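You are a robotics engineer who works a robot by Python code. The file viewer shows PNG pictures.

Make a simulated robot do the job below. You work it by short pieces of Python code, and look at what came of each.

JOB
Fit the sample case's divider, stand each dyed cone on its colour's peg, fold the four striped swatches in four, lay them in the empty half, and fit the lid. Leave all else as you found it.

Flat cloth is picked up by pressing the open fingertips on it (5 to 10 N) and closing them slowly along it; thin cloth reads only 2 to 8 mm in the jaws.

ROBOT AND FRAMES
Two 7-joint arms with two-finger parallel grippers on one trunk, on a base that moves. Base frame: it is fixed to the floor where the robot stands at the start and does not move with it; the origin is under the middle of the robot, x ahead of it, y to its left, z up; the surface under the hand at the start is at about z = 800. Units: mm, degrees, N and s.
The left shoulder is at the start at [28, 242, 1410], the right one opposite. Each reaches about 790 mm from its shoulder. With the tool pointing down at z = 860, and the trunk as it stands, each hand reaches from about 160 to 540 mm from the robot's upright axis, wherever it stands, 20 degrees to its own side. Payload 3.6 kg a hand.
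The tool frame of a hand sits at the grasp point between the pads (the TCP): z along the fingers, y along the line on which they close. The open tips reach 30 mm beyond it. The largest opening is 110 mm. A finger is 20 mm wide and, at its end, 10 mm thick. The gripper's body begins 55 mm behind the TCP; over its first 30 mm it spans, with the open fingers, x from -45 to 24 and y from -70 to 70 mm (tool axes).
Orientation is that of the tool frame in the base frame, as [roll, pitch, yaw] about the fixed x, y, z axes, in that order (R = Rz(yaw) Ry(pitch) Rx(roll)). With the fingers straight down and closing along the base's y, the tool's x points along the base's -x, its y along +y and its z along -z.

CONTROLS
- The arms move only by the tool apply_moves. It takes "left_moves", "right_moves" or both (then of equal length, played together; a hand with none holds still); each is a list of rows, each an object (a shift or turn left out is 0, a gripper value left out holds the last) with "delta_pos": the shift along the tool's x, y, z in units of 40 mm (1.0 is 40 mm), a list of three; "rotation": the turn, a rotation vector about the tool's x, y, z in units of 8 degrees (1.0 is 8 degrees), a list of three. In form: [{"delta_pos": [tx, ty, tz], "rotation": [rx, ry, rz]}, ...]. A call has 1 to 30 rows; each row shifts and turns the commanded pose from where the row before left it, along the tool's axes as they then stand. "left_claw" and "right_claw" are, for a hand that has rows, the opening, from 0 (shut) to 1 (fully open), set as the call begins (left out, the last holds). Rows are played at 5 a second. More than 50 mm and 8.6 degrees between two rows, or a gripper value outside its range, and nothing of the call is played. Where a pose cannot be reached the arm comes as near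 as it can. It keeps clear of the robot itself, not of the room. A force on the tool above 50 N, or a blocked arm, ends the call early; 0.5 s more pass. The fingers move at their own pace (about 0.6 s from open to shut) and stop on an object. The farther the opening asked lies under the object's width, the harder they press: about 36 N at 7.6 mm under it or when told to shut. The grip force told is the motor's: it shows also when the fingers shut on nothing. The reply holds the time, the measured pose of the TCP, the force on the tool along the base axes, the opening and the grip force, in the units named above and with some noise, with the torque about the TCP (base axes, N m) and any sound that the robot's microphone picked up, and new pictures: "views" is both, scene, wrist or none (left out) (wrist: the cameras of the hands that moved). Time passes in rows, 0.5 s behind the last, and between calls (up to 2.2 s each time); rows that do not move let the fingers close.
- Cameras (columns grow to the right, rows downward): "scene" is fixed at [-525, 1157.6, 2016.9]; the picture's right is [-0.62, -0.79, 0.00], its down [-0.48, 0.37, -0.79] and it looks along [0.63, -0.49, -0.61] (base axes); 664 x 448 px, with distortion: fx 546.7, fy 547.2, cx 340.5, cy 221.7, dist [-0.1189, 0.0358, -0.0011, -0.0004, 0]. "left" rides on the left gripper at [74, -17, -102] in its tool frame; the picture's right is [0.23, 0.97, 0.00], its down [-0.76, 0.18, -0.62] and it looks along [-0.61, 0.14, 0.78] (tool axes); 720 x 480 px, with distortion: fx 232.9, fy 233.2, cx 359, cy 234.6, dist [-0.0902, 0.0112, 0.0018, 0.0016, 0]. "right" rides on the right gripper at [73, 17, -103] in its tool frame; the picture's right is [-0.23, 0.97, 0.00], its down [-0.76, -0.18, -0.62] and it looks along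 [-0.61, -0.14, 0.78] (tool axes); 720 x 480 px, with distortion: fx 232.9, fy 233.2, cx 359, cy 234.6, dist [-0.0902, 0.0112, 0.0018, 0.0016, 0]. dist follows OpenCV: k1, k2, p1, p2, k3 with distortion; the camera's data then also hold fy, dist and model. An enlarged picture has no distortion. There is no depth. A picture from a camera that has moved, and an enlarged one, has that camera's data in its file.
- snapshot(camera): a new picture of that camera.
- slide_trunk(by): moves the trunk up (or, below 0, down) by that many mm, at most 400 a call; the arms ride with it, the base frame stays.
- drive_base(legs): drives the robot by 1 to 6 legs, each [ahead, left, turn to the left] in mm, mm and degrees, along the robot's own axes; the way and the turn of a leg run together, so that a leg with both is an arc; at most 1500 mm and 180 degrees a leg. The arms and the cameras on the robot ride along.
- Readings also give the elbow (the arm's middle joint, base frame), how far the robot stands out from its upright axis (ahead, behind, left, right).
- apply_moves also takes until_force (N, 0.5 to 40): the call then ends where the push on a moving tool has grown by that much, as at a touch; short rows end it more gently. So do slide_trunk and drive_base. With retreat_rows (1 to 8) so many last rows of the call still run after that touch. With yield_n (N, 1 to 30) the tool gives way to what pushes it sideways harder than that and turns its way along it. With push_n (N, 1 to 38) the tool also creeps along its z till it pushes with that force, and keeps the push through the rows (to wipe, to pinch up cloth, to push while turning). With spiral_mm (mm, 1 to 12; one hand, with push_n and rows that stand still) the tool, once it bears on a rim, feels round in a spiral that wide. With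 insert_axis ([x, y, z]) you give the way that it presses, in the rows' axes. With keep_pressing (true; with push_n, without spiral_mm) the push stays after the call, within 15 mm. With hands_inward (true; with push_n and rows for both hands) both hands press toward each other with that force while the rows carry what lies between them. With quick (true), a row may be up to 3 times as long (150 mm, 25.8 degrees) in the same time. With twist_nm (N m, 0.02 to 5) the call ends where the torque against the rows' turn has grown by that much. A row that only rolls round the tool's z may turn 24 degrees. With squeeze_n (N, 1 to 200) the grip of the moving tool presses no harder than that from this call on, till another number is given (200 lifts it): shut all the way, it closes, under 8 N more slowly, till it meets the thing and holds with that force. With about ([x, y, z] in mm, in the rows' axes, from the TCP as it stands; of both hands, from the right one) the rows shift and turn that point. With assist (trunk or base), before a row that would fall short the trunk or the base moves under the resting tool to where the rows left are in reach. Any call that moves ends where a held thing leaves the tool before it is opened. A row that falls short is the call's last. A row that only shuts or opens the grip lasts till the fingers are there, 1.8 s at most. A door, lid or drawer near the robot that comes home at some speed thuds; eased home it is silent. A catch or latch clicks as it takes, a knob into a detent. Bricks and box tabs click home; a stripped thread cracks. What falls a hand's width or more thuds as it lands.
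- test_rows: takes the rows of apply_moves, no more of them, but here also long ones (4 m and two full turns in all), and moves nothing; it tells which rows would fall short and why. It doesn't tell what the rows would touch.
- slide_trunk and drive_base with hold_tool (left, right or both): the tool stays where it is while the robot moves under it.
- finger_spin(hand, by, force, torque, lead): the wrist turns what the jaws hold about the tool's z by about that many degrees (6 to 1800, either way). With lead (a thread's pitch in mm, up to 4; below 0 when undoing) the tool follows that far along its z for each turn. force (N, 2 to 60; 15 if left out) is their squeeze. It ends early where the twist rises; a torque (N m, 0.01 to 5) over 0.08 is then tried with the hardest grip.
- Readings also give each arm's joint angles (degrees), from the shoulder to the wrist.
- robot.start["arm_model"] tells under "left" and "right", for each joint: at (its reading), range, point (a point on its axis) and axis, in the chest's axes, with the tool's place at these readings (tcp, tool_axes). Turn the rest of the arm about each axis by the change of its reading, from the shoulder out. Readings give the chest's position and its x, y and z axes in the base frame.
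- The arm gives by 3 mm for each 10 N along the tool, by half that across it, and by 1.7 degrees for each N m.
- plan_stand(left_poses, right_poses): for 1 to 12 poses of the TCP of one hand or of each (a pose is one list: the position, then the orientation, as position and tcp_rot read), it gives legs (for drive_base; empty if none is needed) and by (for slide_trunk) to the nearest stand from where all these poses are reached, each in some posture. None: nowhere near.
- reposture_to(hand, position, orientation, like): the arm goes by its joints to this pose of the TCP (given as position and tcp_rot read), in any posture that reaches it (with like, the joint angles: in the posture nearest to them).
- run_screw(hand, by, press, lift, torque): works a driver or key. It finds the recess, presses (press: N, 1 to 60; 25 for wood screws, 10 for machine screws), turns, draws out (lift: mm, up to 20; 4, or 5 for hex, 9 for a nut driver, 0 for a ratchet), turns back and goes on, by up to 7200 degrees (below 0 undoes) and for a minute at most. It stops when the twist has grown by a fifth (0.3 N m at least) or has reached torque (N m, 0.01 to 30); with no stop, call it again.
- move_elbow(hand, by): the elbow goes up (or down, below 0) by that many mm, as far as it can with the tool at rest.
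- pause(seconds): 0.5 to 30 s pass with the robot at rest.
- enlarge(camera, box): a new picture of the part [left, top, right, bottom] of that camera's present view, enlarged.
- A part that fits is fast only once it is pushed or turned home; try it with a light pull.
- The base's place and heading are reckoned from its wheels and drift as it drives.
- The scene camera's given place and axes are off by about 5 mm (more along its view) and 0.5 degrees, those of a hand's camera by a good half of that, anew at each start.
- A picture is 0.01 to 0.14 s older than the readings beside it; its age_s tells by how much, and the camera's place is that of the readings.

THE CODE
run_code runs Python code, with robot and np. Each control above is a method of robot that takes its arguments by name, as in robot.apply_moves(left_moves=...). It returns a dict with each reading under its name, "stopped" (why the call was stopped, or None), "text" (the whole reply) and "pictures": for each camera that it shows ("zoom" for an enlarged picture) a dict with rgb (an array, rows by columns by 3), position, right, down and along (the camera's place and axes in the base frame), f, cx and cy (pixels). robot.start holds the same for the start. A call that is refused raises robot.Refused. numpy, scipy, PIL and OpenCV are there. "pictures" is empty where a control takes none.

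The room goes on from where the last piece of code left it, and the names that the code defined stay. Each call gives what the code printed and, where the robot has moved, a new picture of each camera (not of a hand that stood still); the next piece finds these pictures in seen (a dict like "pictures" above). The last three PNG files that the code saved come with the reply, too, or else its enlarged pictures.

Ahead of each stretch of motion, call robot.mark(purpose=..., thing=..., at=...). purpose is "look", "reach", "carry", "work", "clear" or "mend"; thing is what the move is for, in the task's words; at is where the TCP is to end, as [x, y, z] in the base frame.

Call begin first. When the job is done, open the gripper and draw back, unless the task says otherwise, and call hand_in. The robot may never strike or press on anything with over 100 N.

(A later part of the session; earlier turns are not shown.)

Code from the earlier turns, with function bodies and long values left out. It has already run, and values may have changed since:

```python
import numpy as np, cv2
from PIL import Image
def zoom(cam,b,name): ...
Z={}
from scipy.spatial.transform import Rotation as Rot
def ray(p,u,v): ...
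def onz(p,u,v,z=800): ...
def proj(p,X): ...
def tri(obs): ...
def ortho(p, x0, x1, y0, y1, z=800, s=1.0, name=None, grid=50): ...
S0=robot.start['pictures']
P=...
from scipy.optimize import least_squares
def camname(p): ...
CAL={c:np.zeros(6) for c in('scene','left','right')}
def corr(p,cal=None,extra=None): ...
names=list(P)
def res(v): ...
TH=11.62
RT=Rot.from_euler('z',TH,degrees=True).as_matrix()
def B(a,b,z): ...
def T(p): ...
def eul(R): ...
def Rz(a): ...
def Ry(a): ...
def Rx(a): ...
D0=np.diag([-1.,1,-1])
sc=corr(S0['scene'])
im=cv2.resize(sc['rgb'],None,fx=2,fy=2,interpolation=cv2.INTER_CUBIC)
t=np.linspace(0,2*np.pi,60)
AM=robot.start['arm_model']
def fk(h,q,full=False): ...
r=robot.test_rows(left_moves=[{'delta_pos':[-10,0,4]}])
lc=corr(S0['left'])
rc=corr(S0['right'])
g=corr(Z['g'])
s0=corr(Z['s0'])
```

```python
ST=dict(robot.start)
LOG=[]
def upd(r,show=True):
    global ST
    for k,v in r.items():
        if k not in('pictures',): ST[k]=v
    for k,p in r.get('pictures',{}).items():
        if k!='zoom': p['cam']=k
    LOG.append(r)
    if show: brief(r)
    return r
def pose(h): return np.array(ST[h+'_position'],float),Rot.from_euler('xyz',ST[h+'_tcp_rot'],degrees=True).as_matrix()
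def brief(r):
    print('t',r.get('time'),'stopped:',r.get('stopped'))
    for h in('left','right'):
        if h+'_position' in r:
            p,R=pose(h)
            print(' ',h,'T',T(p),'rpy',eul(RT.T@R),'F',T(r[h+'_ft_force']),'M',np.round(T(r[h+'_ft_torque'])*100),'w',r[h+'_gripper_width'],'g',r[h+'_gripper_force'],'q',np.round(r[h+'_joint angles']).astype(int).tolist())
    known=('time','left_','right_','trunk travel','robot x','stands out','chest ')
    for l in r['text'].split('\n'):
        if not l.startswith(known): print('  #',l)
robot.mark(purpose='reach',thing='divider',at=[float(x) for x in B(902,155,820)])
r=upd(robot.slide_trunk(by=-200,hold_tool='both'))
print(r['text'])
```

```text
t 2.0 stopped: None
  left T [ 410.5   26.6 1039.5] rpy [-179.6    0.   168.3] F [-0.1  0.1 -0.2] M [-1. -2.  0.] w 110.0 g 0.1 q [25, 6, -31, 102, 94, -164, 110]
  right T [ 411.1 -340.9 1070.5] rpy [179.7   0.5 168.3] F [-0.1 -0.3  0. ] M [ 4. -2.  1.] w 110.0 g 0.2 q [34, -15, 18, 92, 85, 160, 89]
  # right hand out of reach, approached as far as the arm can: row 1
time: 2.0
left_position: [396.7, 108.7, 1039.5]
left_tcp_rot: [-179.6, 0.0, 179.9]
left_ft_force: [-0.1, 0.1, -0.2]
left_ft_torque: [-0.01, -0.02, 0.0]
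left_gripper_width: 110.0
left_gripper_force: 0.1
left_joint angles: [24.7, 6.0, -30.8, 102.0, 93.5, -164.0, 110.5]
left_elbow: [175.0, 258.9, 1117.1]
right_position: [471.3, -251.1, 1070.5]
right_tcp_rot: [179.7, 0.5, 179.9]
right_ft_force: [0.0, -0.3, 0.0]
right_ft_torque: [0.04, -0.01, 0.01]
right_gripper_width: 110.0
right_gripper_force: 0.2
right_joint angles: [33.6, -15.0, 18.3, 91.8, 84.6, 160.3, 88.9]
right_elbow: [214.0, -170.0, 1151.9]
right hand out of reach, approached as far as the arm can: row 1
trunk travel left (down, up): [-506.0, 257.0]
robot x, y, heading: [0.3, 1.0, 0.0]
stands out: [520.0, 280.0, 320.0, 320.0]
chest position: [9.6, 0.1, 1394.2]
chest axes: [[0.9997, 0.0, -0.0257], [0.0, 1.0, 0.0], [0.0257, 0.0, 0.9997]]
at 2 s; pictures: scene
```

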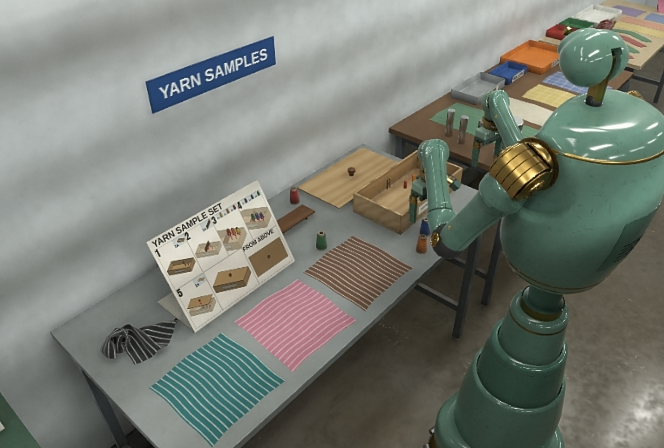

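```python
def leg_to(a,b,phi):
    x,y,hd=ST['robot x, y, heading']
    tgt=B(a,b,0)[:2]; d=Rz(-hd)[:2,:2]@(tgt-[x,y]); th=np.radians(TH+phi-hd)
    if abs(th)>1e-3:
        V=np.array([[np.sin(th),-(1-np.cos(th))],[1-np.cos(th),np.sin(th)]])/th; d=np.linalg.solve(V,d)
    return [float(d[0]),float(d[1]),float(np.degrees(th))]
def base():
    x,y,hd=ST['robot x, y, heading']; return T([x,y,0])[:2],hd-TH
def mark(p,t,at): robot.mark(purpose=p,thing=t,at=[float(round(x,1)) for x in B(*at)])
print(T(onz(corr(Z['p']),378,330,802)),T(onz(corr(Z['p']),395,321,802)))
mark('reach','divider',(902,110,838))
L=leg_to(250,-60,-35);print(L)
r=upd(robot.drive_base(legs=[L])); print(base(),ST['chest position'],ST['chest axes'],ST['stands out'])
```

```text
[872.7  92.  802. ] [871.5  82.1 802. ]
[255.01110043445937, 43.082046406179344, -23.380000000000003]
t 5.6 stopped: None
  left T [ 638.7 -198.1 1039.1] rpy [-179.6    0.   145.2] F [-0.1  0.1  0. ] M [-1. -1.  0.] w 110.0 g 0.1 q [25, 6, -31, 102, 93, -164, 110]
  right T [ 494.6 -536.6 1070.3] rpy [179.7   0.5 145.3] F [-0.4  0.1  0.1] M [-2. -6.  1.] w 110.0 g 0.0 q [34, -15, 18, 92, 85, 160, 89]
(array([249.8, -62.9]), -34.92) [266.0, -14.0, 1394.3] [[0.9198, -0.3916, -0.0254], [0.3917, 0.9201, 0.0], [0.0233, -0.01, 0.9997]] [520.0, 330.0, 320.0, 320.0]
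at 6 s; pictures: scene, right, left
```

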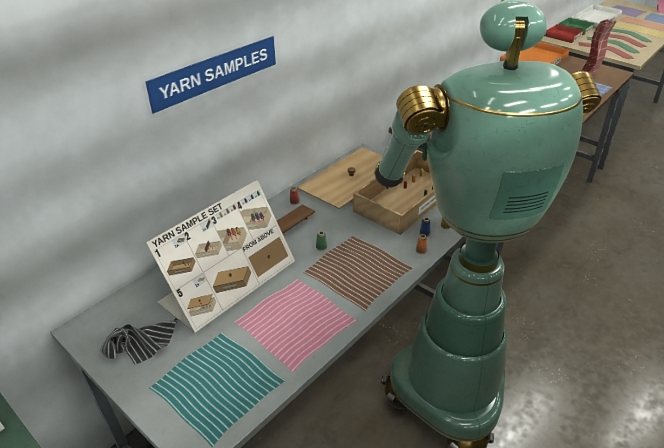

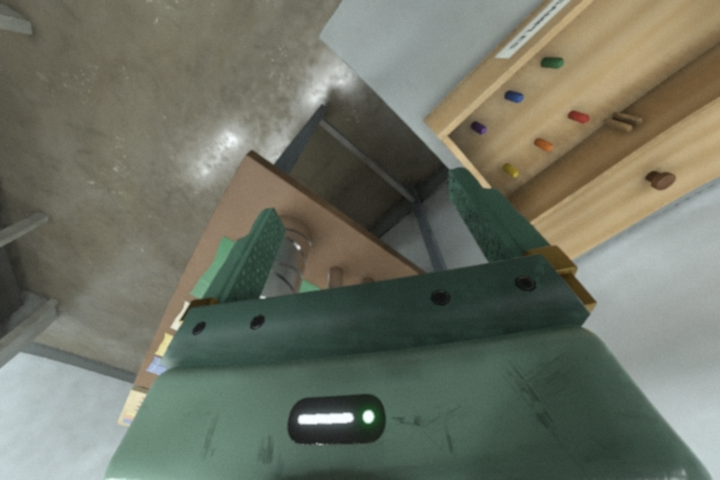

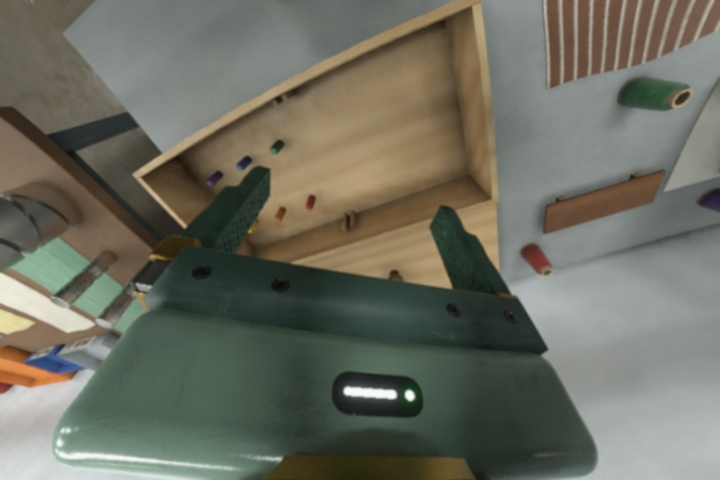

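```python
def zoom(cam,b,name=None):
    r=robot.enlarge(camera=cam,box=[int(x) for x in b])
    z=r['pictures']['zoom']; z['cam']=cam
    if name: Image.fromarray(z['rgb']).save(name+'.png')
    return z
def grab():
    d={}
    for k,p in seen.items():
        if k in('left','right','scene'): d[k]=dict(p,cam=k)
    return d
S1=grab()
Z['L1a']=zoom('left',[120,70,380,260],'z0')
Z['L1b']=zoom('left',[380,0,720,290],'z1')
Z['R1a']=zoom('right',[415,30,695,230],'z2')
Z['L1c']=zoom('left',[255,75,315,115])
Z['L1d']=zoom('left',[320,200,380,240])
Z['R1b']=zoom('right',[590,100,660,146])
```

```text
at 6 s; pictures: z0.png, z1.png, z2.png
```

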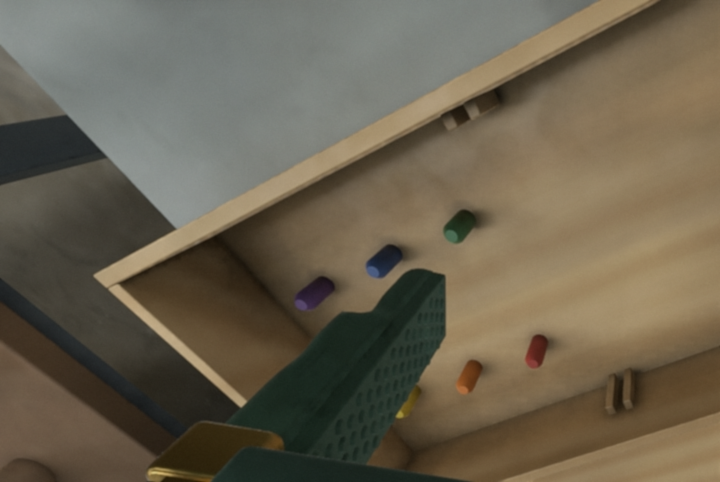

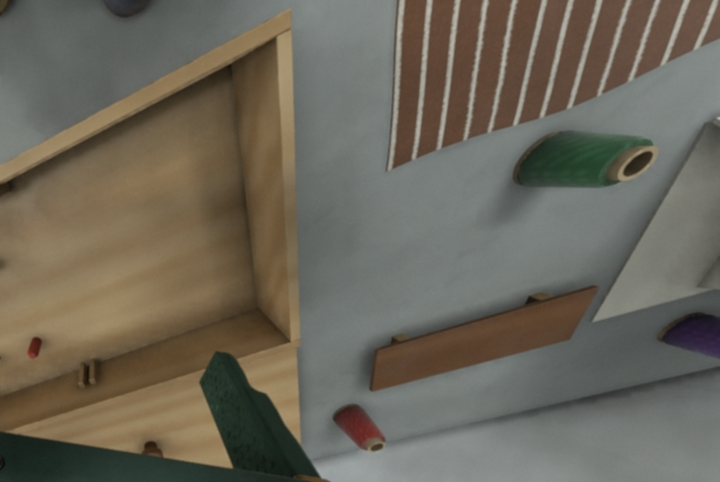

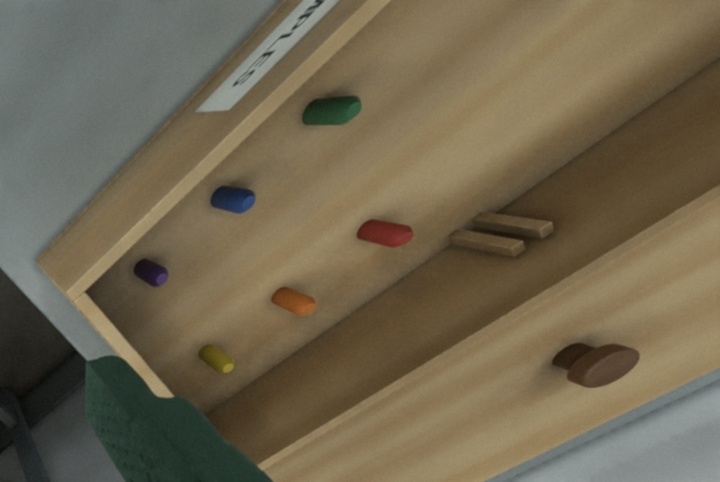

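```python
for i,k in enumerate(['L1c','L1d','R1b']): Image.fromarray(Z[k]['rgb']).save(f'z{i}.png')
```

```text
at 6 s; pictures: z0.png, z1.png, z2.png
```

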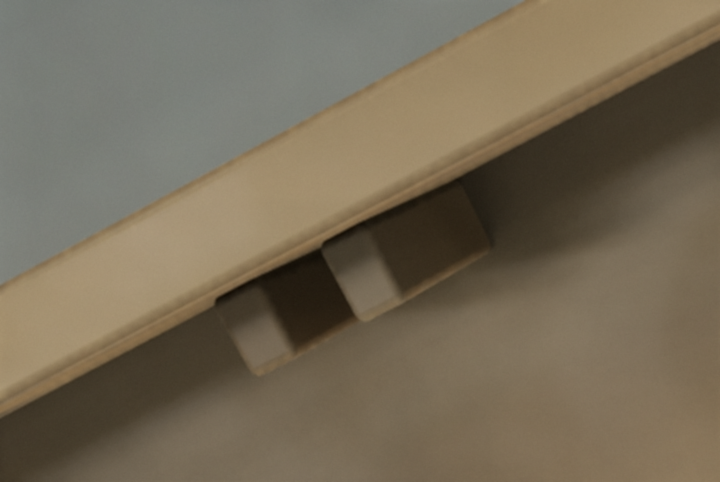

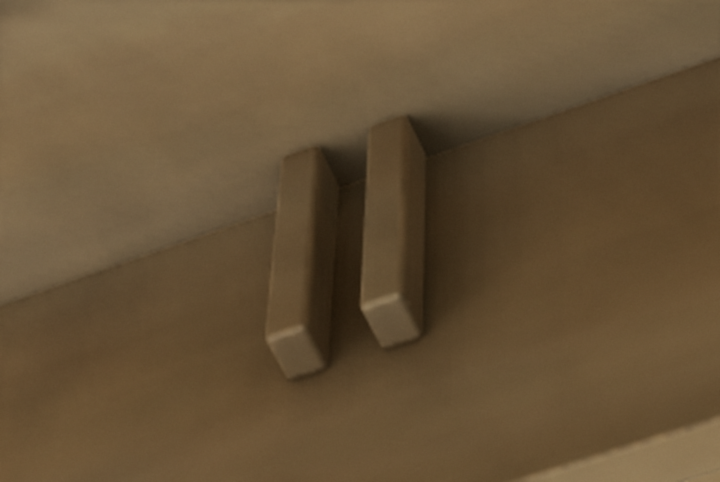

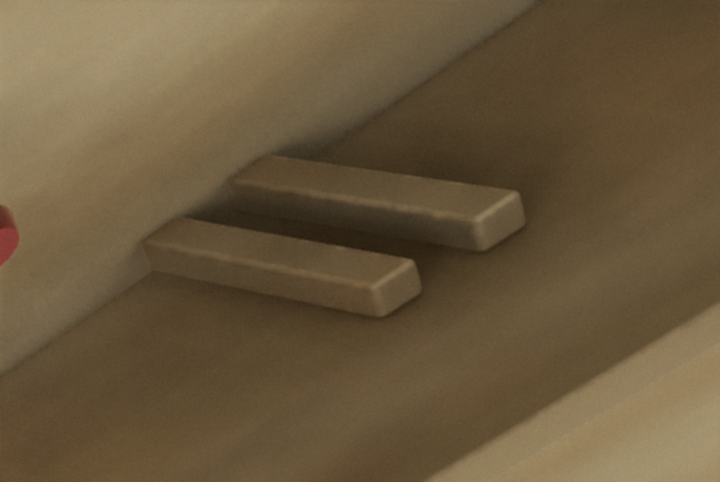

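```python
for k in 'deg': Z[k]['grp']=(0,'right',0)
for k in 'fhmn': Z[k]['grp']=(0,'left',0)
S0['left']['grp']=(0,'left',0);S0['right']['grp']=(0,'right',0)
for k in['L1a','L1b','L1c','L1d']: Z[k]['grp']=(1,'left',1)
for k in['R1a','R1b']: Z[k]['grp']=(1,'right',1)
S1['left']['grp']=(1,'left',1);S1['right']['grp']=(1,'right',1)
def add(k,*o): P.setdefault(k,[]).extend(o)
La,Lb,Lc,Ld,Ra,Rb=[Z[k] for k in['L1a','L1b','L1c','L1d','R1a','R1b']]
add('case top FR',(La,93,276),(Ra,72,298))
add('case top FL',(Lb,291,9)); add('case top BL',(Lb,300,346))
add('case bot FR',(Ra,36,261),(Z['d'],44,252),(Z['f'],213,257))
add('brown BR',(Lb,388,171)); add('green top',(Lb,638,162)); add('red top',(Lb,376,447))
add('div near right',(Lb,375,350)); add('div far right',(Lb,371,390))
add('div near left',(Lb,598,287),(Z['g'],556,156)); add('div far left',(Lb,570,339),(Z['g'],483,256))
add('card rear R',(Lb,594,321),(Z['g'],535,208))
add('red peg',(La,533,364),(Ra,408,238)); add('orange peg',(La,464,389),(Ra,310,308))
add('green peg',(La,451,236),(Ra,354,107),(Z['d'],238,263))
add('blue peg',(La,372,271),(Ra,248,202),(Z['d'],176,285))
add('purple peg',(La,300,303),(Ra,161,279),(Z['d'],117,305))
add('yellow peg',(Ra,228,368),(La,399,416))
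add('rib BL',(Ld,391,321),(Rb,501,220),(Z['b'],105,301))
add('rib BR',(Ld,296,352),(Rb,397,288),(Z['b'],118,292))
add('knob',(Ra,603,366),(Z['l'],311,177))
add('table FR',(S1['left'],62,34),(S1['right'],319,38),(S0['right'],265,147),(S0['left'],18,112))
flat=[k for k in P if k[:4] in('brow','teal') or k[:5]=='pink ']+['case bot FL','case bot FR','table FR']
EX={};BE={0:np.zeros(3)};BP={0:np.zeros(2),1:np.array(ST['robot x, y, heading'][:2])}
def world(p,cal=None,ex=None,be=None):
    g=p.get('grp'); ex=EX if ex is None else ex; be=BE if be is None else be
    q=corr(p,cal,ex.get(g) if g else None)
    if g and g[0] in be:
        e=be[g[0]]; R=Rz(e[2]); c=np.r_[BP[g[0]],0]
        q['position']=R@(q['position']-c)+c+[e[0],e[1],0]
        for k in('right','down','along'): q[k]=R@q[k]
    return q
def fproj(p,X):
    d=X-p['position']; a=d@p['along']; x=d@p['right']/a; y=d@p['down']/a
    if p.get('dist') is not None:
        k1,k2,p1,p2,k3=p['dist']; r2=x*x+y*y; q=1+k1*r2+k2*r2*r2
        x,y=x*q+2*p1*x*y+p2*(r2+2*x*x),y*q+p1*(r2+2*y*y)+2*p2*x*y
    return np.array([x*p['f']+p['cx'],y*p.get('fy',p['f'])+p['cy']])
XW={}
def bundle(show=True):
    global ZT
    names=[k for k in P if len(P[k])>1]
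    gs=sorted({p['grp'] for k in names for p,_,_ in P[k] if 'grp' in p}); ss=sorted({g[0] for g in gs}-{0})
    pics={id(p):p for k in names for p,_,_ in P[k]}
    X0=np.array([tri([(world(p),u,w) for p,u,w in P[k]])[0] for k in names])
    n0=19+6*len(gs)+3*len(ss)
    def un(v):
        cal={'scene':v[:6],'left':v[6:12],'right':v[12:18]}
        ex={g:v[19+6*i:25+6*i] for i,g in enumerate(gs)}; o=19+6*len(gs)
        be={s:v[o+3*i:o+3*i+3] for i,s in enumerate(ss)}
        return cal,ex,be
    cache={}
    def res(v):
        key=v[:n0].tobytes()
        if key not in cache:
            if len(cache)>500: cache.clear()
            cal,ex,be=un(v); cache[key]={i:world(p,cal,ex,be) for i,p in pics.items()}
        W=cache[key]; X=v[n0:].reshape(-1,3); r=[]
        for k,x in zip(names,X):
            for p,u,w in P[k]: r+=list((fproj(W[id(p)],x)-[u,w])/max(1.0,min(2.5,p['f']/400)))
            if k in flat: r.append((x[2]-v[18]-(1.5 if k[:4] in('brow','teal','pink') else 0))/1.0)
        r+=list(v[:6]/[5,5,8,.5,.5,.5])+list(v[6:18]/([3,3,3,.3,.3,.3]*2))+[(v[18]-800)/2]
        r+=list(v[19:19+6*len(gs)]/([2,2,2,.25,.25,.25]*len(gs)))+list(v[19+6*len(gs):n0]/([15,15,1.5]*len(ss)))
        return np.array(r)
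    v0=np.r_[CAL['scene'],CAL['left'],CAL['right'],800,np.concatenate([EX.get(g,np.zeros(6)) for g in gs]),np.concatenate([BE.get(s,np.zeros(3)) for s in ss]),X0.ravel()]
    s=least_squares(res,v0,loss='soft_l1',x_scale='jac',max_nfev=40); v=s.x
    cal,ex,be=un(v); CAL.update(cal);EX.update(ex);BE.update(be);ZT=v[18]
    with np.printoptions(precision=2):
        print('cost',s.cost,'zt',ZT);print(CAL);print(EX);print(BE)
    for k,x in zip(names,v[n0:].reshape(-1,3)):
        XW[k]=x
        if show: print(k,T(x),tri([(world(p),u,w) for p,u,w in P[k]])[1])
bundle()
zr=XW['rib BL'][2]
print('front ribs',T(onz(world(Lc),353,272,zr)),T(onz(world(Lc),250,328,zr)))
print('rib corners back',[T(onz(world(Ld),*q,zr)) for q in[(359,306),(399,294),(424,337),(386,348),(265,338),(302,325),(328,369),(289,380)]])
print('front wall',[T(onz(world(Lc),*q,XW['case top FL'][2])) for q in[(0,286),(530,0),(0,398),(720,30)]])
print('purple',T(onz(world(Lb),659,338,ZT+1)),T(onz(world(Lb),697,313,ZT+3)))
```

```text
cost 25.111678031791364 zt 800.6648364446064
{'scene': array([-1.01, -1.43, -0.22,  0.31, -0.35, -0.24]), 'left': array([ 1.42,  0.78, -0.6 , -0.01,  0.49, -0.04]), 'right': array([-1.72, -2.22,  2.89,  0.09, -0.35,  0.05])}
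{(0, 'left', 0): array([-0.39,  0.06,  0.64,  0.04,  0.09, -0.03]), (0, 'right', 0): array([ 0.18, -0.16, -0.65, -0.08,  0.21,  0.01]), (1, 'left', 1): array([ 0.54,  0.35, -0.2 ,  0.05, -0.1 ,  0.2 ]), (1, 'right', 1): array([-0.53, -0.29, -0.64, -0.04, -0.07, -0.17])}
{0: array([0., 0., 0.]), 1: array([ 0.52,  3.17, -0.85])}
case top FL [559.3 -58.6 885.3] [1.4, 0.3, 1.2]
case bot FL [559.8 -57.7 800.9] [1.0, 0.8, 1.3]
case top BL [778.7 -57.6 885.8] [2.1, 1.3, 0.8]
case top FR [ 562.1 -478.   887.3] [1.2, 1.0, 0.4, 0.6, 2.3]
orange top [451.5 -36.1 865.3] [0.3, 0.4, 0.2]
blue top [ 496.1 -124.2  863.9] [0.7, 0.7]
yellow top [ 461.9 -211.8  865.6] [0.1, 0.1]
green top [725.1 176.4 864.2] [0.5, 0.5, 0.1]
red top [991.6  41.4 863.4] [1.4, 2.3, 1.0]
red peg [ 719.  -313.3  839.4] [0.1, 0.9, 0.8, 0.1]
orange peg [ 719.4 -371.4  838.4] [0.9, 0.7, 1.1, 0.4]
div near right [869.4  52.4 821.5] [0.6, 1.0, 0.5]
div far right [933.9  54.6 821.3] [0.4, 0.6, 0.2]
brown BR [685.5  54.1 801.8] [0.4, 0.8, 0.5, 1.0]
card top left [ 890.6  713.3 1066.2] [0.3, 0.3]
card bot left [734.9 712.7 809.3] [0.3, 0.3]
brown FR [422.   54.8 802.1] [0.0, 0.0]
brown FL [419.8 314.3 802.3] [0.6, 0.6]
pink FR [414.4 361.4 802.2] [0.2, 0.2]
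pink FL [425.9 621.9 802. ] [0.2, 0.2]
pink BR [674.8 346.9 802.2] [0.1, 0.1]
pink BL [686.5 607.8 802.6] [0.1, 0.1]
teal BR [684.  656.9 801.8] [0.1, 0.1]
case bot FR [ 561.5 -478.7  802.3] [0.4, 0.5, 0.3]
div near left [871.1 255.8 820.3] [0.4, 0.4]
div far left [933.4 253.6 822.8] [0.0, 0.0]
card rear R [937.5 295.2 802. ] [0.5, 0.5]
green peg [ 621.5 -313.4  838.8] [0.8, 0.9, 0.1]
blue peg [ 622.  -371.8  838.8] [0.3, 0.6, 0.6]
purple peg [ 622.3 -430.3  838.5] [0.1, 0.4, 0.5]
yellow peg [ 720.8 -430.3  838.3] [0.9, 0.9]
rib BL [ 769.3 -261.1  850. ] [0.3, 0.5, 0.6]
rib BR [ 769.4 -274.8  850. ] [0.2, 0.4, 0.6]
knob [ 936.8 -240.4  838. ] [0.8, 0.8]
table FR [ 385.  -497.9  799.9] [1.6, 0.3, 0.7, 0.7]
front ribs [ 571.7 -263.   850. ] [ 571.9 -276.3  850. ]
rib corners back [array([ 765.4, -264. ,  850. ]), array([ 765.6, -258.4,  850. ]), array([ 773.2, -258.1,  850. ]), array([ 773.1, -263.4,  850. ]), array([ 765.6, -277.6,  850. ]), array([ 765.5, -272.2,  850. ]), array([ 773.4, -272. ,  850. ]), array([ 773.2, -277.5,  850. ])]
front wall [array([ 560.2, -283.5,  885.3]), array([ 559.9, -225.7,  885.3]), array([ 567.8, -289.7,  885.3]), array([ 568.1, -211.1,  885.3])]
purple [995.6 380.5 801.7] [966.7 397.1 803.7]
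at 6 s; pictures: none, as the robot has not moved
```

```python
from scipy.spatial.transform import Slerp
STAND=1
def standtf():
    e=BE[STAND]; R=Rz(e[2]); c=np.r_[BP[STAND],0]
    return RT.T@R, RT.T@(c+[e[0],e[1],0]-R@c)
def Tw(p): R,t=standtf(); return R@np.array(p,float)+t
def Bt(p): R,t=standtf(); return R.T@(np.array(p,float)-t)
def wpose(h):
    p,R=pose(h); return Tw(p),standtf()[0]@R
def mark(p,t,at): robot.mark(purpose=p,thing=t,at=[float(round(x,1)) for x in Bt(at)])
def base():
    x,y,hd=ST['robot x, y, heading']; return Tw([x,y,0])[:2],round(hd+BE[STAND][2]-TH,2)
def brief(r):
    print('t',r.get('time'),'stopped:',r.get('stopped'))
    A=standtf()[0]
    for h in('left','right'):
        if h+'_position' in r:
            p,R=wpose(h)
            print(' ',h,p,'ypr',Rot.from_matrix(R@D0.T).as_euler('ZYX',degrees=True),'F',A@r[h+'_ft_force'],'M',np.round(A@r[h+'_ft_torque']*100),'w',r[h+'_gripper_width'],'g',r[h+'_gripper_force'],'q',np.round(r[h+'_joint angles']).astype(int).tolist(),'el',Tw(r[h+'_elbow']).round())
    known=('time','left_','right_','trunk travel','robot x','stands out','chest ')
    for l in r['text'].split('\n'):
        if not l.startswith(known): print('  #',l)
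def O(yaw=0,pitch=0,roll=0):
    # pitch>0: fingers point forward (away from camera side); roll>0: fingers point to the left
    return Rz(yaw)@Ry(-pitch)@Rx(roll)@D0
def dense(start,wps,rad=40):
    ps=[start[0]]+[np.array(w[0],float) for w in wps]; Rs=[start[1]]
    for w in wps: Rs.append(w[1] if len(w)>1 and w[1] is not None else Rs[-1])
    L=[max(np.linalg.norm(ps[i+1]-ps[i]),np.degrees(Rot.from_matrix(Rs[i].T@Rs[i+1]).magnitude())*5.5,1e-3) for i in range(len(wps))]
    s=np.r_[0,np.cumsum(L)]; sl=Slerp(s,Rot.from_matrix(np.array(Rs))); ps=np.array(ps)
    def lin(u): return np.array([np.interp(u,s,ps[:,k]) for k in range(3)])
    def f(u):
        u=min(max(u,0),s[-1]); p=lin(u)
        for i in range(1,len(s)-1):
            r=min(rad,L[i-1]/2,L[i]/2)
            if r>0 and abs(u-s[i])<r:
                t=(u-s[i]+r)/(2*r); p=(1-t)**2*lin(s[i]-r)+2*t*(1-t)*ps[i]+t*t*lin(s[i]+r)
        return p,sl(u).as_matrix()
    return f,s[-1]
def profile(n):
    w=np.ones(n)
    if n>=4: w[0]=.5; w[-1]=.4
    if n>=8: w[0]=.35;w[1]=.75;w[-1]=.25;w[-2]=.65
    return np.cumsum(w)/w.sum(), w.sum()
def torows(start,poses):
    p,R=start; rows=[]
    for q,S in poses:
        rows.append({'delta_pos':[float(x) for x in R.T@(q-p)/40],'rotation':[float(x) for x in np.degrees(Rot.from_matrix(R.T@S).as_rotvec())/8]}); p,R=q,S
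    return rows
def plan(left=None,right=None,v=44,rad=40,nmin=1,starts=None):
    fs={}
    for h,w in(('left',left),('right',right)):
        if w is not None:
            st=(starts or {}).get(h) or wpose(h); fs[h]=(st,)+dense(st,w,rad)
    Lm=max(x[2] for x in fs.values()); n=nmin
    while Lm/profile(n)[1]>v: n+=1
    u=profile(n)[0]
    return {h+'_moves':torows(st,[f(x*L) for x in u]) for h,(st,f,L) in fs.items()}
ZR={'delta_pos':[0,0,0],'rotation':[0,0,0]}
def test(**k):
    m=plan(**k); n=len(next(iter(m.values())))
    for i in [0]:
        if n>30: print('over 30 rows',n); m={a:b[:30] for a,b in m.items()}
    t=robot.test_rows(**m)['text']; print(n,'rows:',t); return t
def go(left=None,right=None,v=44,rad=40,nmin=1,hold=0,show=True,**kw):
    m=plan(left,right,v,rad,nmin); m={a:b+[ZR]*hold for a,b in m.items()}; n=len(next(iter(m.values())))
    k=int(np.ceil(n/30)); c=int(np.ceil(n/k))
    for i in range(0,n,c):
        r=upd(robot.apply_moves(**{a:b[i:i+c] for a,b in m.items()},**kw),show and i+c>=n)
        if r['stopped']:
            if not(show and i+c>=n): brief(r)
            break
    return r
def chest():
    A=standtf()[0]; return Tw(ST['chest position']),A@np.array(ST['chest axes']).T
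def ik(h,p,R,q0=None,ch=None,it=150):
    c,C=ch or chest(); pt=C.T@(np.array(p)-c); Rt=C.T@R
    q=np.array(q0 if q0 is not None else ST[h+'_joint angles'],float); rg=np.array(AM[h]['range'])
    def f(x):
        t,Rr=fk(h,x); return np.r_[t-pt,Rot.from_matrix(Rr@Rt.T).as_rotvec()*300,(x-q)*0.01]
    s=least_squares(f,np.clip(q,rg[:,0]+.1,rg[:,1]-.1),bounds=(rg[:,0],rg[:,1]),max_nfev=it)
    pts=fk(h,s.x,True)[2]
    return s.x,np.linalg.norm(s.fun[:6]),c+pts@C.T
print(base(),chest())
brief(ST)
hp=base()[1]
def RB(x,y,z):
    (a,b),ph=base(); return np.array([a,b,0])+Rz(ph)@np.array([x,y,z],float)
print(RB(430,0,980))
test(left=[((902,115,1070),O(-90))],right=[(RB(450,-200,1150),O(hp,0,45))])
print(ik('left',(902,115,1070),O(-90))[:2],ik('right',RB(450,-200,1150),O(hp,0,45))[:2])
```

```text
(array([250.9, -59.9]), np.float64(-35.77)) (array([ 258.8,  -64.4, 1394.3]), array([[ 0.8,  0.6,  0. ],
       [-0.6,  0.8, -0. ],
       [-0. ,  0. ,  1. ]]))
t 5.6 stopped: None
  left [ 637.8 -200.8 1039.1] ypr [-35.7   0.   -0.4] F [-0.1  0.1  0. ] M [-1. -1.  0.] w 110.0 g 0.1 q [25, 6, -31, 102, 93, -164, 110] el [ 545.   50. 1117.]
  right [ 488.7 -537.2 1070.3] ypr [-35.6  -0.5   0.3] F [-0.4  0.1  0.1] M [-2. -6.  1.] w 110.0 g 0.0 q [34, -15, 18, 92, 85, 160, 89] el [ 327. -322. 1151.]
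[ 599.8 -311.2  980. ]
12 rows: right hand would fall short: row 2, 3, 4, 5, 6, 7, 8, 9, 10, 11 (row 2: the arm would meet the robot's body; short by 6.0 mm and 3.0 degrees; another posture of the arm reaches the last pose; with assist the robot looks for a place from which the rows are in reach)
(array([  27.1,   39.1,    5.7,   77.3,   87.3, -139.8,  -13.7]), np.float64(0.007314019746872246)) (array([ 29.8,   9.5,   7.3,  96. , 164. , 164. , 127.8]), np.float64(8.678156908222087))
at 6 s; pictures: scene
```

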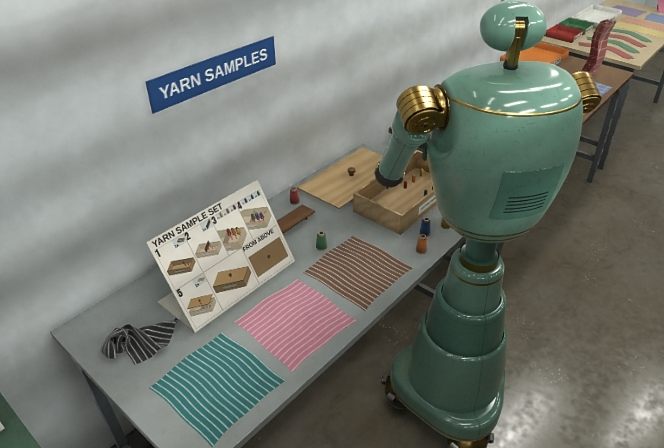

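```python
def rotv(ax,a):
    K=np.array([[0,-ax[2],ax[1]],[ax[2],0,-ax[0]],[-ax[1],ax[0],0]]); return np.eye(3)+np.sin(a)*K+(1-np.cos(a))*K@K
AX={h:np.array(AM[h]['axis'])/np.linalg.norm(AM[h]['axis'],axis=1)[:,None] for h in AM}
PT={h:np.array(AM[h]['point']) for h in AM}
def fk(h,q,full=False):
    m=AM[h]; R=np.eye(3); p=np.zeros(3); pts=[]; axs=[]
    for i in range(7):
        pt=PT[h][i]; ax=AX[h][i]; pts.append(R@pt+p); axs.append(R@ax)
        Ri=rotv(ax,np.radians(q[i]-m['at'][i])); p=R@(pt-Ri@pt)+p; R=R@Ri
    tcp=R@np.array(m['tcp'])+p; Rt=R@np.array(m['tool_axes']).T
    return (tcp,Rt,np.array(pts),np.array(axs)) if full else (tcp,Rt)
def swiv(h,pts):
    S,E,W=pts[1],pts[3],pts[5]; n=(W-S)/np.linalg.norm(W-S); d=np.array([0,0,-1.]); d=d-n*(d@n); d/=np.linalg.norm(d)
    o=np.cross(n,d)*(1 if h=='left' else -1); return np.degrees(np.arctan2((E-S)@o,(E-S)@d))
def iksw(h,p,R,sw,ch=None,q0=None):
    c,C=ch or chest(); pt=C.T@(np.array(p)-c); Rt=C.T@R; sg=1 if h=='left' else -1
    q=np.array(q0 if q0 is not None else [30,sw*.7,-10*sg,80,60,-120*sg,60],float)
    def f(x):
        t,Rr,pts,_=fk(h,x,True); return np.r_[t-pt,Rot.from_matrix(Rr@Rt.T).as_rotvec()*300,swiv(h,pts)-sw]
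    lo=np.array([-120,-80,-200,2,-400,-179.9 if sg>0 else 0,-400.]);hi=np.array([200,170,200,170,400,0 if sg>0 else 179.9,400.])
    s=least_squares(f,np.clip(q,lo+.1,hi-.1),bounds=(lo,hi),max_nfev=60); x=s.x.copy()
    for i in(4,6): x[i]=(x[i]+180)%360-180
    rg=np.array(AM[h]['range']); mg=min((x-rg[:,0]).min(),(rg[:,1]-x).min())
    return x,np.linalg.norm(s.fun[:6]),mg,(c+fk(h,x,True)[2]@C.T)
def scan(nm,h,p,R,ch=None,sws=(0,20,40,60,80)):
    print(nm,h,np.round(p))
    for sw in sws:
        x,e,mg,pts=iksw(h,p,R,sw,ch); print('   sw',sw,np.round(x).astype(int).tolist(),'err %.0f margin %.0f'%(e,mg),'el',pts[3].round())
def mkchest(a,b,ph,z,tilt):
    C=Rz(ph)@Ry(tilt); return np.array([a,b,z-373*np.cos(np.radians(tilt))])+C@[0,0,373],C
ch=mkchest(*base()[0],hp,1225,5)
print([swiv(h,fk(h,ST[h+'_joint angles'],True)[2]) for h in AM])
scan('wait','right',RB(450,-200,1150),O(hp,0,45))
scan('wait2','right',RB(480,-200,1130),O(hp,20,25))
scan('ho','right',RB(430,-40,980),O(hp,0,45),ch)
scan('ho2','right',RB(430,-80,980),O(0,0,45),ch)
scan('above','right',(670,-268,960),O(0),ch)
scan('slot','right',(670,-268,872),O(0),ch)
scan('pick','left',(902,115,838),O(-90),ch)
scan('ho','left',RB(470,0,980),O(hp,0,-45),ch)
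scan('ho2','left',RB(470,-20,980),O(0,0,-45),ch)
```

```text
[np.float64(18.433569359408622), np.float64(-23.119079703277965)]
wait right [ 499. -485. 1150.]
   sw 0 [72, -35, 85, 95, 40, 180, 37] err 28 margin -16 el [ 434. -298. 1308.]
   sw 20 [70, -35, 81, 94, 44, 180, 39] err 37 margin -16 el [ 431. -296. 1297.]
   sw 40 [65, -34, 75, 93, 50, 180, 44] err 49 margin -16 el [ 425. -293. 1279.]
   sw 60 [42, 48, -38, 96, -110, 94, -177] err 0 margin -5 el [ 139. -544. 1238.]
   sw 80 [60, 56, -67, 96, -89, 75, -174] err 0 margin -2 el [ 133. -572. 1302.]
wait2 right [ 523. -503. 1130.]
   sw 0 [26, 3, 5, 106, 152, 145, 128] err 0 margin 12 el [ 252. -378. 1123.]
   sw 20 [27, 18, -8, 106, 180, 126, 154] err 0 margin -16 el [ 204. -437. 1137.]
   sw 40 [31, 33, -22, 106, -158, 107, 176] err 0 margin -4 el [ 167. -493. 1174.]
   sw 60 [41, 46, -42, 106, -139, 88, -168] err 0 margin 4 el [ 146. -540. 1232.]
   sw 80 [62, 55, -70, 106, -123, 68, -155] err 0 margin 17 el [ 142. -572. 1302.]
ho right [ 576. -344.  980.]
   sw 0 [27, -5, -9, 108, 168, 147, 157] err 0 margin -4 el [ 286. -347.  947.]
   sw 20 [31, 10, -22, 108, -161, 122, -176] err 0 margin -4 el [ 256. -418.  959.]
   sw 40 [39, 24, -37, 108, -138, 100, -158] err 0 margin 14 el [ 236. -485.  996.]
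   sw 60 [52, 35, -55, 108, -120, 79, -146] err 0 margin 26 el [ 228. -538. 1053.]
   sw 80 [70, 41, -79, 108, -102, 59, -138] err 0 margin 34 el [ 234. -572. 1123.]
ho2 right [ 553. -376.  980.]
   sw 0 [79, -50, 87, 88, 23, 180, 18] err 25 margin -27 el [ 455. -234. 1163.]
   sw 20 [77, -50, 84, 88, 24, 180, 19] err 30 margin -27 el [ 453. -233. 1158.]
   sw 40 [75, -50, 81, 87, 26, 180, 20] err 36 margin -27 el [ 452. -231. 1151.]
   sw 60 [73, -50, 78, 87, 28, 180, 21] err 43 margin -27 el [ 450. -230. 1145.]
   sw 80 [70, -50, 75, 86, 31, 180, 23] err 50 margin -27 el [ 447. -229. 1137.]
above right [ 670 -268  960]
   sw 0 [46, -29, -25, 71, 100, 167, 103] err 0 margin -6 el [ 403. -269. 1037.]
   sw 20 [52, -19, -39, 71, 128, 160, 123] err 0 margin 4 el [ 406. -321. 1044.]
   sw 40 [60, -12, -54, 71, 162, 145, 147] err 0 margin 2 el [ 411. -367. 1067.]
   sw 60 [70, -6, -69, 71, -168, 128, 167] err 0 margin -4 el [ 418. -402. 1104.]
   sw 80 [81, -4, -85, 71, -141, 111, -178] err 0 margin -6 el [ 425. -422. 1151.]
slot right [ 670 -268  872]
   sw 0 [40, -26, -27, 63, 128, 133, 131] err 0 margin -3 el [ 384. -271. 1014.]
   sw 20 [46, -18, -42, 63, 149, 131, 144] err 0 margin 5 el [ 388. -316. 1019.]
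   sw 40 [54, -11, -58, 63, 173, 123, 158] err 0 margin -9 el [ 395. -356. 1039.]
   sw 60 [63, -7, -74, 63, -163, 112, 172] err 0 margin -0 el [ 406. -387. 1071.]
   sw 80 [73, -6, -90, 63, -141, 99, -176] err 0 margin -4 el [ 419. -404. 1110.]
pick left [902 115 838]
   sw 0 [29, 19, 31, 77, 55, -137, -37] err 0 margin 27 el [618. 119. 970.]
   sw 20 [24, 30, 17, 77, 70, -132, -28] err 0 margin 32 el [622. 174. 982.]
   sw 40 [22, 42, 2, 77, 81, -121, -23] err 0 margin 43 el [ 633.  221. 1011.]
   sw 60 [24, 54, -16, 77, 90, -107, -22] err 0 margin 57 el [ 650.  255. 1052.]
   sw 80 [35, 64, -41, 77, 97, -92, -23] err 0 margin 67 el [ 671.  272. 1102.]
ho left [ 632. -335.  980.]
   sw 0 [34, -8, -12, 96, 95, -136, 86] err 0 margin 15 el [547. -37. 968.]
   sw 20 [39, 5, -26, 96, 98, -116, 83] err 0 margin 28 el [603.   6. 979.]
   sw 40 [47, 17, -41, 96, 101, -97, 80] err 0 margin 40 el [ 655.   39. 1011.]
   sw 60 [59, 27, -60, 96, 105, -77, 76] err 0 margin 48 el [ 699.   59. 1063.]
   sw 80 [74, 31, -81, 96, 112, -59, 70] err 0 margin 48 el [ 729.   63. 1126.]
ho2 left [ 621. -351.  980.]
   sw 0 [24, -10, -22, 111, 56, -112, 103] err 0 margin 13 el [497. -19. 943.]
   sw 20 [31, 4, -33, 111, 61, -102, 114] err 0 margin 27 el [567.  18. 953.]
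   sw 40 [41, 16, -48, 111, 64, -90, 123] err 0 margin 33 el [633.  44. 989.]
   sw 60 [56, 25, -65, 111, 64, -76, 131] err 0 margin 33 el [ 688.   57. 1046.]
   sw 80 [73, 29, -85, 111, 63, -61, 141] err 0 margin 31 el [ 725.   54. 1117.]
at 6 s; pictures: none, as the robot has not moved
```

```python
def iksw(h,p,R,sw,ch=None,q0=None,br=-1):
    c,C=ch or chest(); pt=C.T@(np.array(p)-c); Rt=C.T@R
    q=np.array(q0 if q0 is not None else [35,sw*.5,-20,80,70,110*br,60],float)
    def f(x):
        t,Rr,pts,_=fk(h,x,True); return np.r_[t-pt,Rot.from_matrix(Rr@Rt.T).as_rotvec()*300,swiv(h,pts)-sw]
    lo=np.array([-120,-80,-200,2,-400,-179.9 if br<0 else 0,-400.]);hi=np.array([200,170,200,170,400,0 if br<0 else 179.9,400.])
    s=least_squares(f,np.clip(q,lo+.1,hi-.1),bounds=(lo,hi),max_nfev=60); x=s.x.copy()
    for i in(4,6): x[i]=(x[i]+180)%360-180
    rg=np.array(AM[h]['range']); mg=min((x-rg[:,0]).min(),(rg[:,1]-x).min())
    return x,np.linalg.norm(s.fun[:6]),mg,(c+fk(h,x,True)[2]@C.T)
scan('wait','right',RB(450,-200,1150),O(hp,0,45),sws=(40,60,80))
scan('ho','right',RB(430,-40,980),O(hp,0,45),ch,sws=(20,40,60))
scan('ho2','right',RB(430,-80,980),O(-15,0,45),ch,sws=(20,40,60))
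scan('above','right',(670,-268,960),O(0),ch,sws=(20,40,60))
scan('slot','right',(670,-268,872),O(0),ch,sws=(20,40,60))
```

```text
wait right [ 499. -485. 1150.]
   sw 40 [33, 35, -18, 96, 123, -115, 69] err 0 margin 41 el [ 164. -504. 1185.]
   sw 60 [42, 48, -38, 96, 126, -94, 59] err 0 margin 38 el [ 139. -544. 1238.]
   sw 80 [60, 56, -67, 96, 133, -75, 48] err 0 margin 31 el [ 132. -572. 1302.]
ho right [ 576. -344.  980.]
   sw 20 [31, 10, -22, 108, 104, -122, 89] err 0 margin 33 el [ 256. -418.  959.]
   sw 40 [39, 24, -37, 108, 103, -100, 84] err 0 margin 36 el [ 236. -485.  996.]
   sw 60 [52, 35, -55, 108, 105, -79, 79] err 0 margin 36 el [ 228. -538. 1053.]
ho2 right [ 553. -376.  980.]
   sw 20 [37, 11, -18, 97, 130, -145, 85] err 0 margin 19 el [ 272. -439.  978.]
   sw 40 [44, 24, -34, 97, 126, -119, 70] err 0 margin 38 el [ 248. -496. 1012.]
   sw 60 [55, 35, -54, 97, 128, -97, 58] err 0 margin 36 el [ 236. -543. 1064.]
above right [ 670 -268  960]
   sw 20 [52, -19, -39, 71, 90, -160, 84] err 0 margin 4 el [ 406. -321. 1044.]
   sw 40 [60, -12, -54, 71, 97, -145, 82] err 0 margin 11 el [ 411. -367. 1067.]
   sw 60 [70, -6, -69, 71, 104, -128, 79] err 0 margin 17 el [ 417. -402. 1104.]
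slot right [ 670 -268  872]
   sw 20 [46, -18, -42, 63, 64, -131, 59] err 0 margin 5 el [ 388. -316. 1019.]
   sw 40 [54, -11, -58, 63, 78, -123, 64] err 0 margin 12 el [ 395. -356. 1039.]
   sw 60 [63, -7, -74, 63, 90, -112, 65] err 0 margin 16 el [ 406. -387. 1071.]
at 6 s; pictures: none, as the robot has not moved
```

```python
hy=-28
pL=RB(470,0,975); RL=O(hy,0,-45); RR=O(hy,0,45)
pR=pL+RL@np.array([40,-32,19.]); pW=pR-110*RR[:,2]
print(pL,pR,pW)
tgt=pW+[0,0,170]
q1,e,mg,pts=iksw('right',tgt,RR,55); print(q1,e,mg)
c,C=chest(); q0=np.array(ST['right_joint angles'])
for u in np.linspace(0,1,9):
    t,Rr,pp,_=fk('right',q0+(q1-q0)*u,True); print((c+C@t).round(),(C@Rr)[:,2].round(2),(c+C@pp[3]).round())
mark('reach','divider',(902,115,838))
r=go(left=[((902,118,1050),O(-90))],left_claw=0.85)
```

```text
[ 632.2 -334.6  975. ] [ 580.  -347.7  984.2] [ 543.5 -416.4 1062. ]
[  55.5   38.2  -43.1   98.7  130.9 -102.6   73.9] 6.702372750845652e-13 33.129967139868995
[ 489. -537. 1071.] [ 0.  0. -1.] [ 327. -321. 1152.]
[ 467. -646. 1144.] [-0.1 -0.6 -0.8] [ 321. -356. 1157.]
[ 484. -717. 1267.] [-0.1 -0.9 -0.3] [ 313. -390. 1165.]
[ 534. -716. 1400.] [ 0.2 -0.9  0.2] [ 302. -422. 1176.]
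[ 596. -642. 1491.] [ 0.5 -0.6  0.6] [ 289. -452. 1189.]
[ 644. -531. 1504.] [ 0.8 -0.   0.7] [ 274. -480. 1205.]
[ 654. -434. 1440.] [0.8 0.5 0.3] [ 255. -505. 1222.]
[ 617. -392. 1334.] [ 0.7  0.7 -0.2] [ 235. -527. 1241.]
[ 543. -416. 1232.] [ 0.3  0.6 -0.7] [ 211. -545. 1260.]
t 8.5 stopped: None
  left [ 902.6  118.2 1050.1] ypr [-90.1   0.   -0.3] F [-1.4 -1.5 -1.1] M [ 21. -18.   3.] w 94.0 g 0.1 q [26, 46, -5, 75, 89, -126, -18] el [ 640.  235. 1208.]
  right [ 489.1 -537.2 1070.1] ypr [-35.6  -0.5   0.3] F [-0.1  0.  -0.1] M [-3. -2.  0.] w 110.0 g 0.0 q [34, -15, 18, 92, 85, 160, 89] el [ 327. -322. 1152.]
  # left joints allow a turn about the tool's z of: [150.0, -190.0]
at 8 s; pictures: scene, left
```

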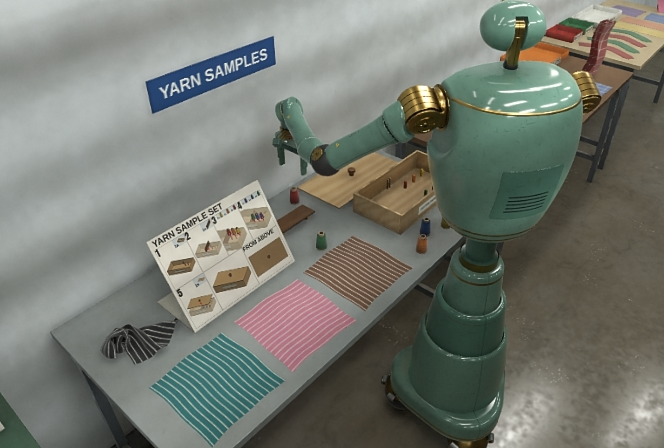

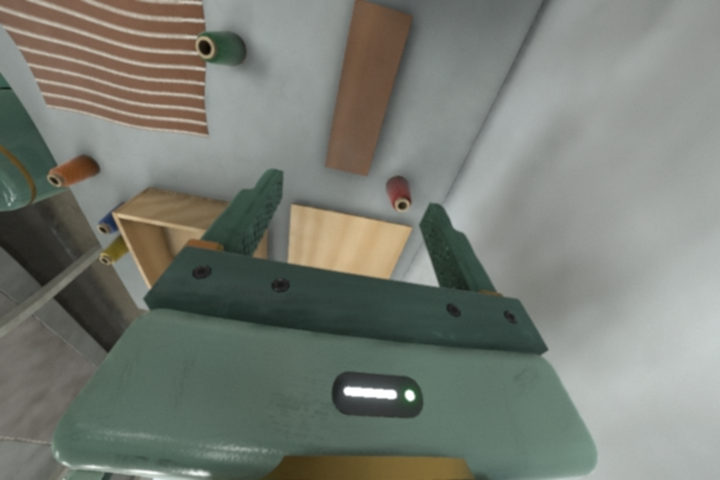

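```python
S2=grab(); S2['left']['grp']=(1,'left',2)
Z['L2a']=zoom('left',[170,0,470,250],'z0'); Z['L2a']['grp']=(1,'left',2)
def told(p,R): return [float(x) for x in Bt(p)],[float(x) for x in eul(standtf()[0].T@R)]
mark('reach','divider (second hand, for the hand-over)',pR)
pp,oo=told(tgt,RR)
try:
    r=upd(robot.reposture_to(hand='right',position=pp,orientation=oo,like=[float(x) for x in q1]))
except robot.Refused as e: print('refused',e)
```

```text
t 15.8 stopped: None
  left [ 902.5  118.  1050. ] ypr [-90.    0.   -0.3] F [-1.2 -1.  -1.6] M [ 13. -17.   3.] w 94.0 g 0.0 q [26, 46, -4, 75, 89, -126, -18] el [ 639.  235. 1207.]
  right [ 544.2 -416.8 1231.7] ypr [-28.    0.1  45.1] F [0.3 0.1 0.2] M [-5.  3.  5.] w 110.0 g 0.1 q [57, 39, -46, 99, 131, -100, 72] el [ 209. -549. 1267.]
at 16 s; pictures: scene, right, z0.png
```

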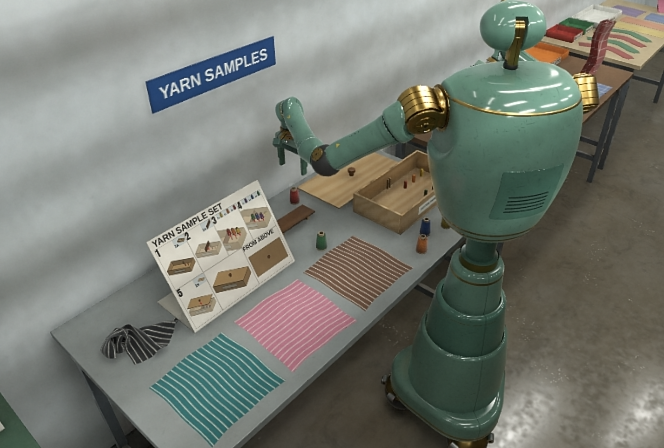

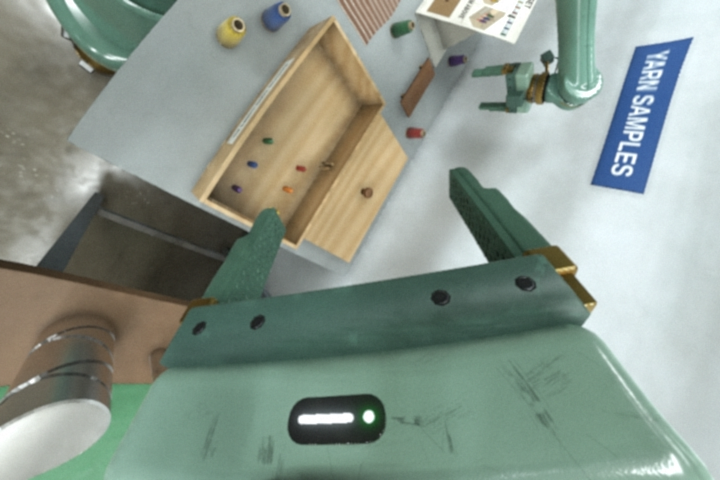

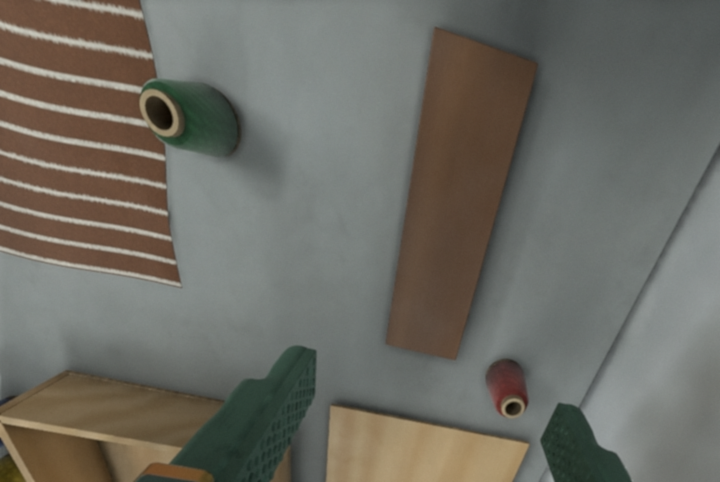

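```python
S3=grab(); S3['right']['grp']=(1,'right',3)
Z['R3a']=zoom('right',[370,10,610,170],'z0'); Z['R3a']['grp']=(1,'right',3)
z=zoom('scene',[390,160,600,320]); w=world(z); im=z['rgb'].copy()
(a0,b0),_=base(); t=np.linspace(0,2*np.pi,80)
for zz,rr in [(1035,110),(1060,130),(1120,160),(880,85),(800,85)]:
    uv=proj(w,np.stack([a0+rr*np.cos(t),b0+rr*np.sin(t),0*t+zz],1)@RT.T).astype(np.int32)
    cv2.polylines(im,[uv],True,(255,0,0),1); cv2.putText(im,f'{zz},{rr}',tuple(int(a) for a in uv[35]),0,.45,(255,255,0),1)
Image.fromarray(im).save('z1.png')
L2=Z['L2a']
def tz(p,u,v,z): return T(onz(world(p),u,v,z))
print([tz(L2,*q,821.5) for q in[(435,28),(538,63),(457,359),(388,344)]],tz(L2,513,408,864.5),tz(L2,160,113,864.5),tz(L2,330,405,810),tz(L2,529,443,810))
```

```text
[array([871.5, 246.7, 821.5]), array([936.2, 247.5, 821.5]), array([937.8,  49.1, 821.5]), array([873.2,  48.4, 821.5])] [991.7  34.5 864.5] [729.3 171.3 864.5] [823.4 -36.4 810. ] [1044.6  -34.2  810. ]
at 16 s; pictures: z0.png, z1.png
```

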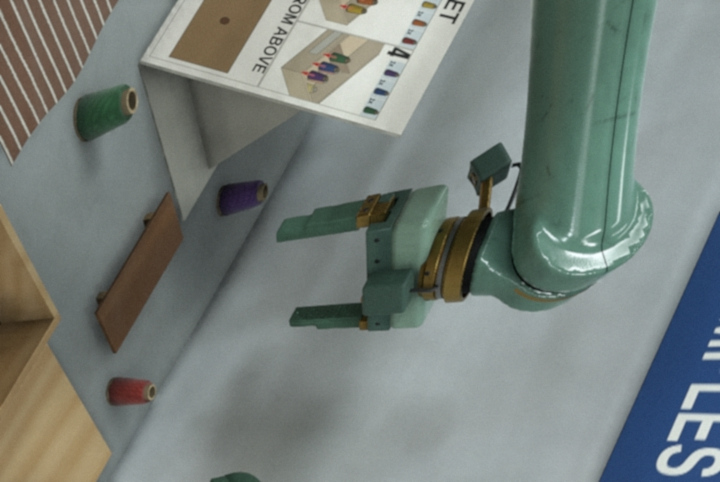

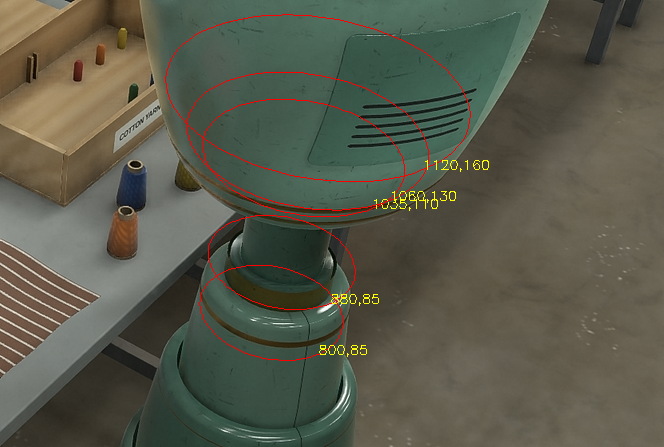

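```python
mark('reach','divider',(903,112,838))
r=upd(robot.slide_trunk(by=-165)); print(chest(),ST['chest axes'],ST['trunk travel left (down, up)'])
```

```text
t 18.4 stopped: None
  left [901.6 118.8 886.1] ypr [-90.1   0.1  -0.2] F [-1.1 -1.3 -1.3] M [ 16. -16.   2.] w 94.0 g 0.0 q [29, 65, -26, 84, 100, -105, -17] el [ 667.  284. 1106.]
  right [ 543.5 -416.1 1067.6] ypr [-28.    0.1  45.1] F [ 0.  -0.3  0.1] M [-0. -1.  3.] w 110.0 g 0.0 q [70, 49, -60, 107, 133, -85, 68] el [ 203. -589. 1139.]
(array([ 284.2,  -82.3, 1228.9]), array([[ 0.8,  0.6,  0.1],
       [-0.6,  0.8, -0.1],
       [-0.1, -0. ,  1. ]])) [[0.9143, -0.3891, -0.1122], [0.3916, 0.9201, -0.0001], [0.1033, -0.0439, 0.9937]] [-343.0, 420.0]
at 18 s; pictures: scene, right, left
```

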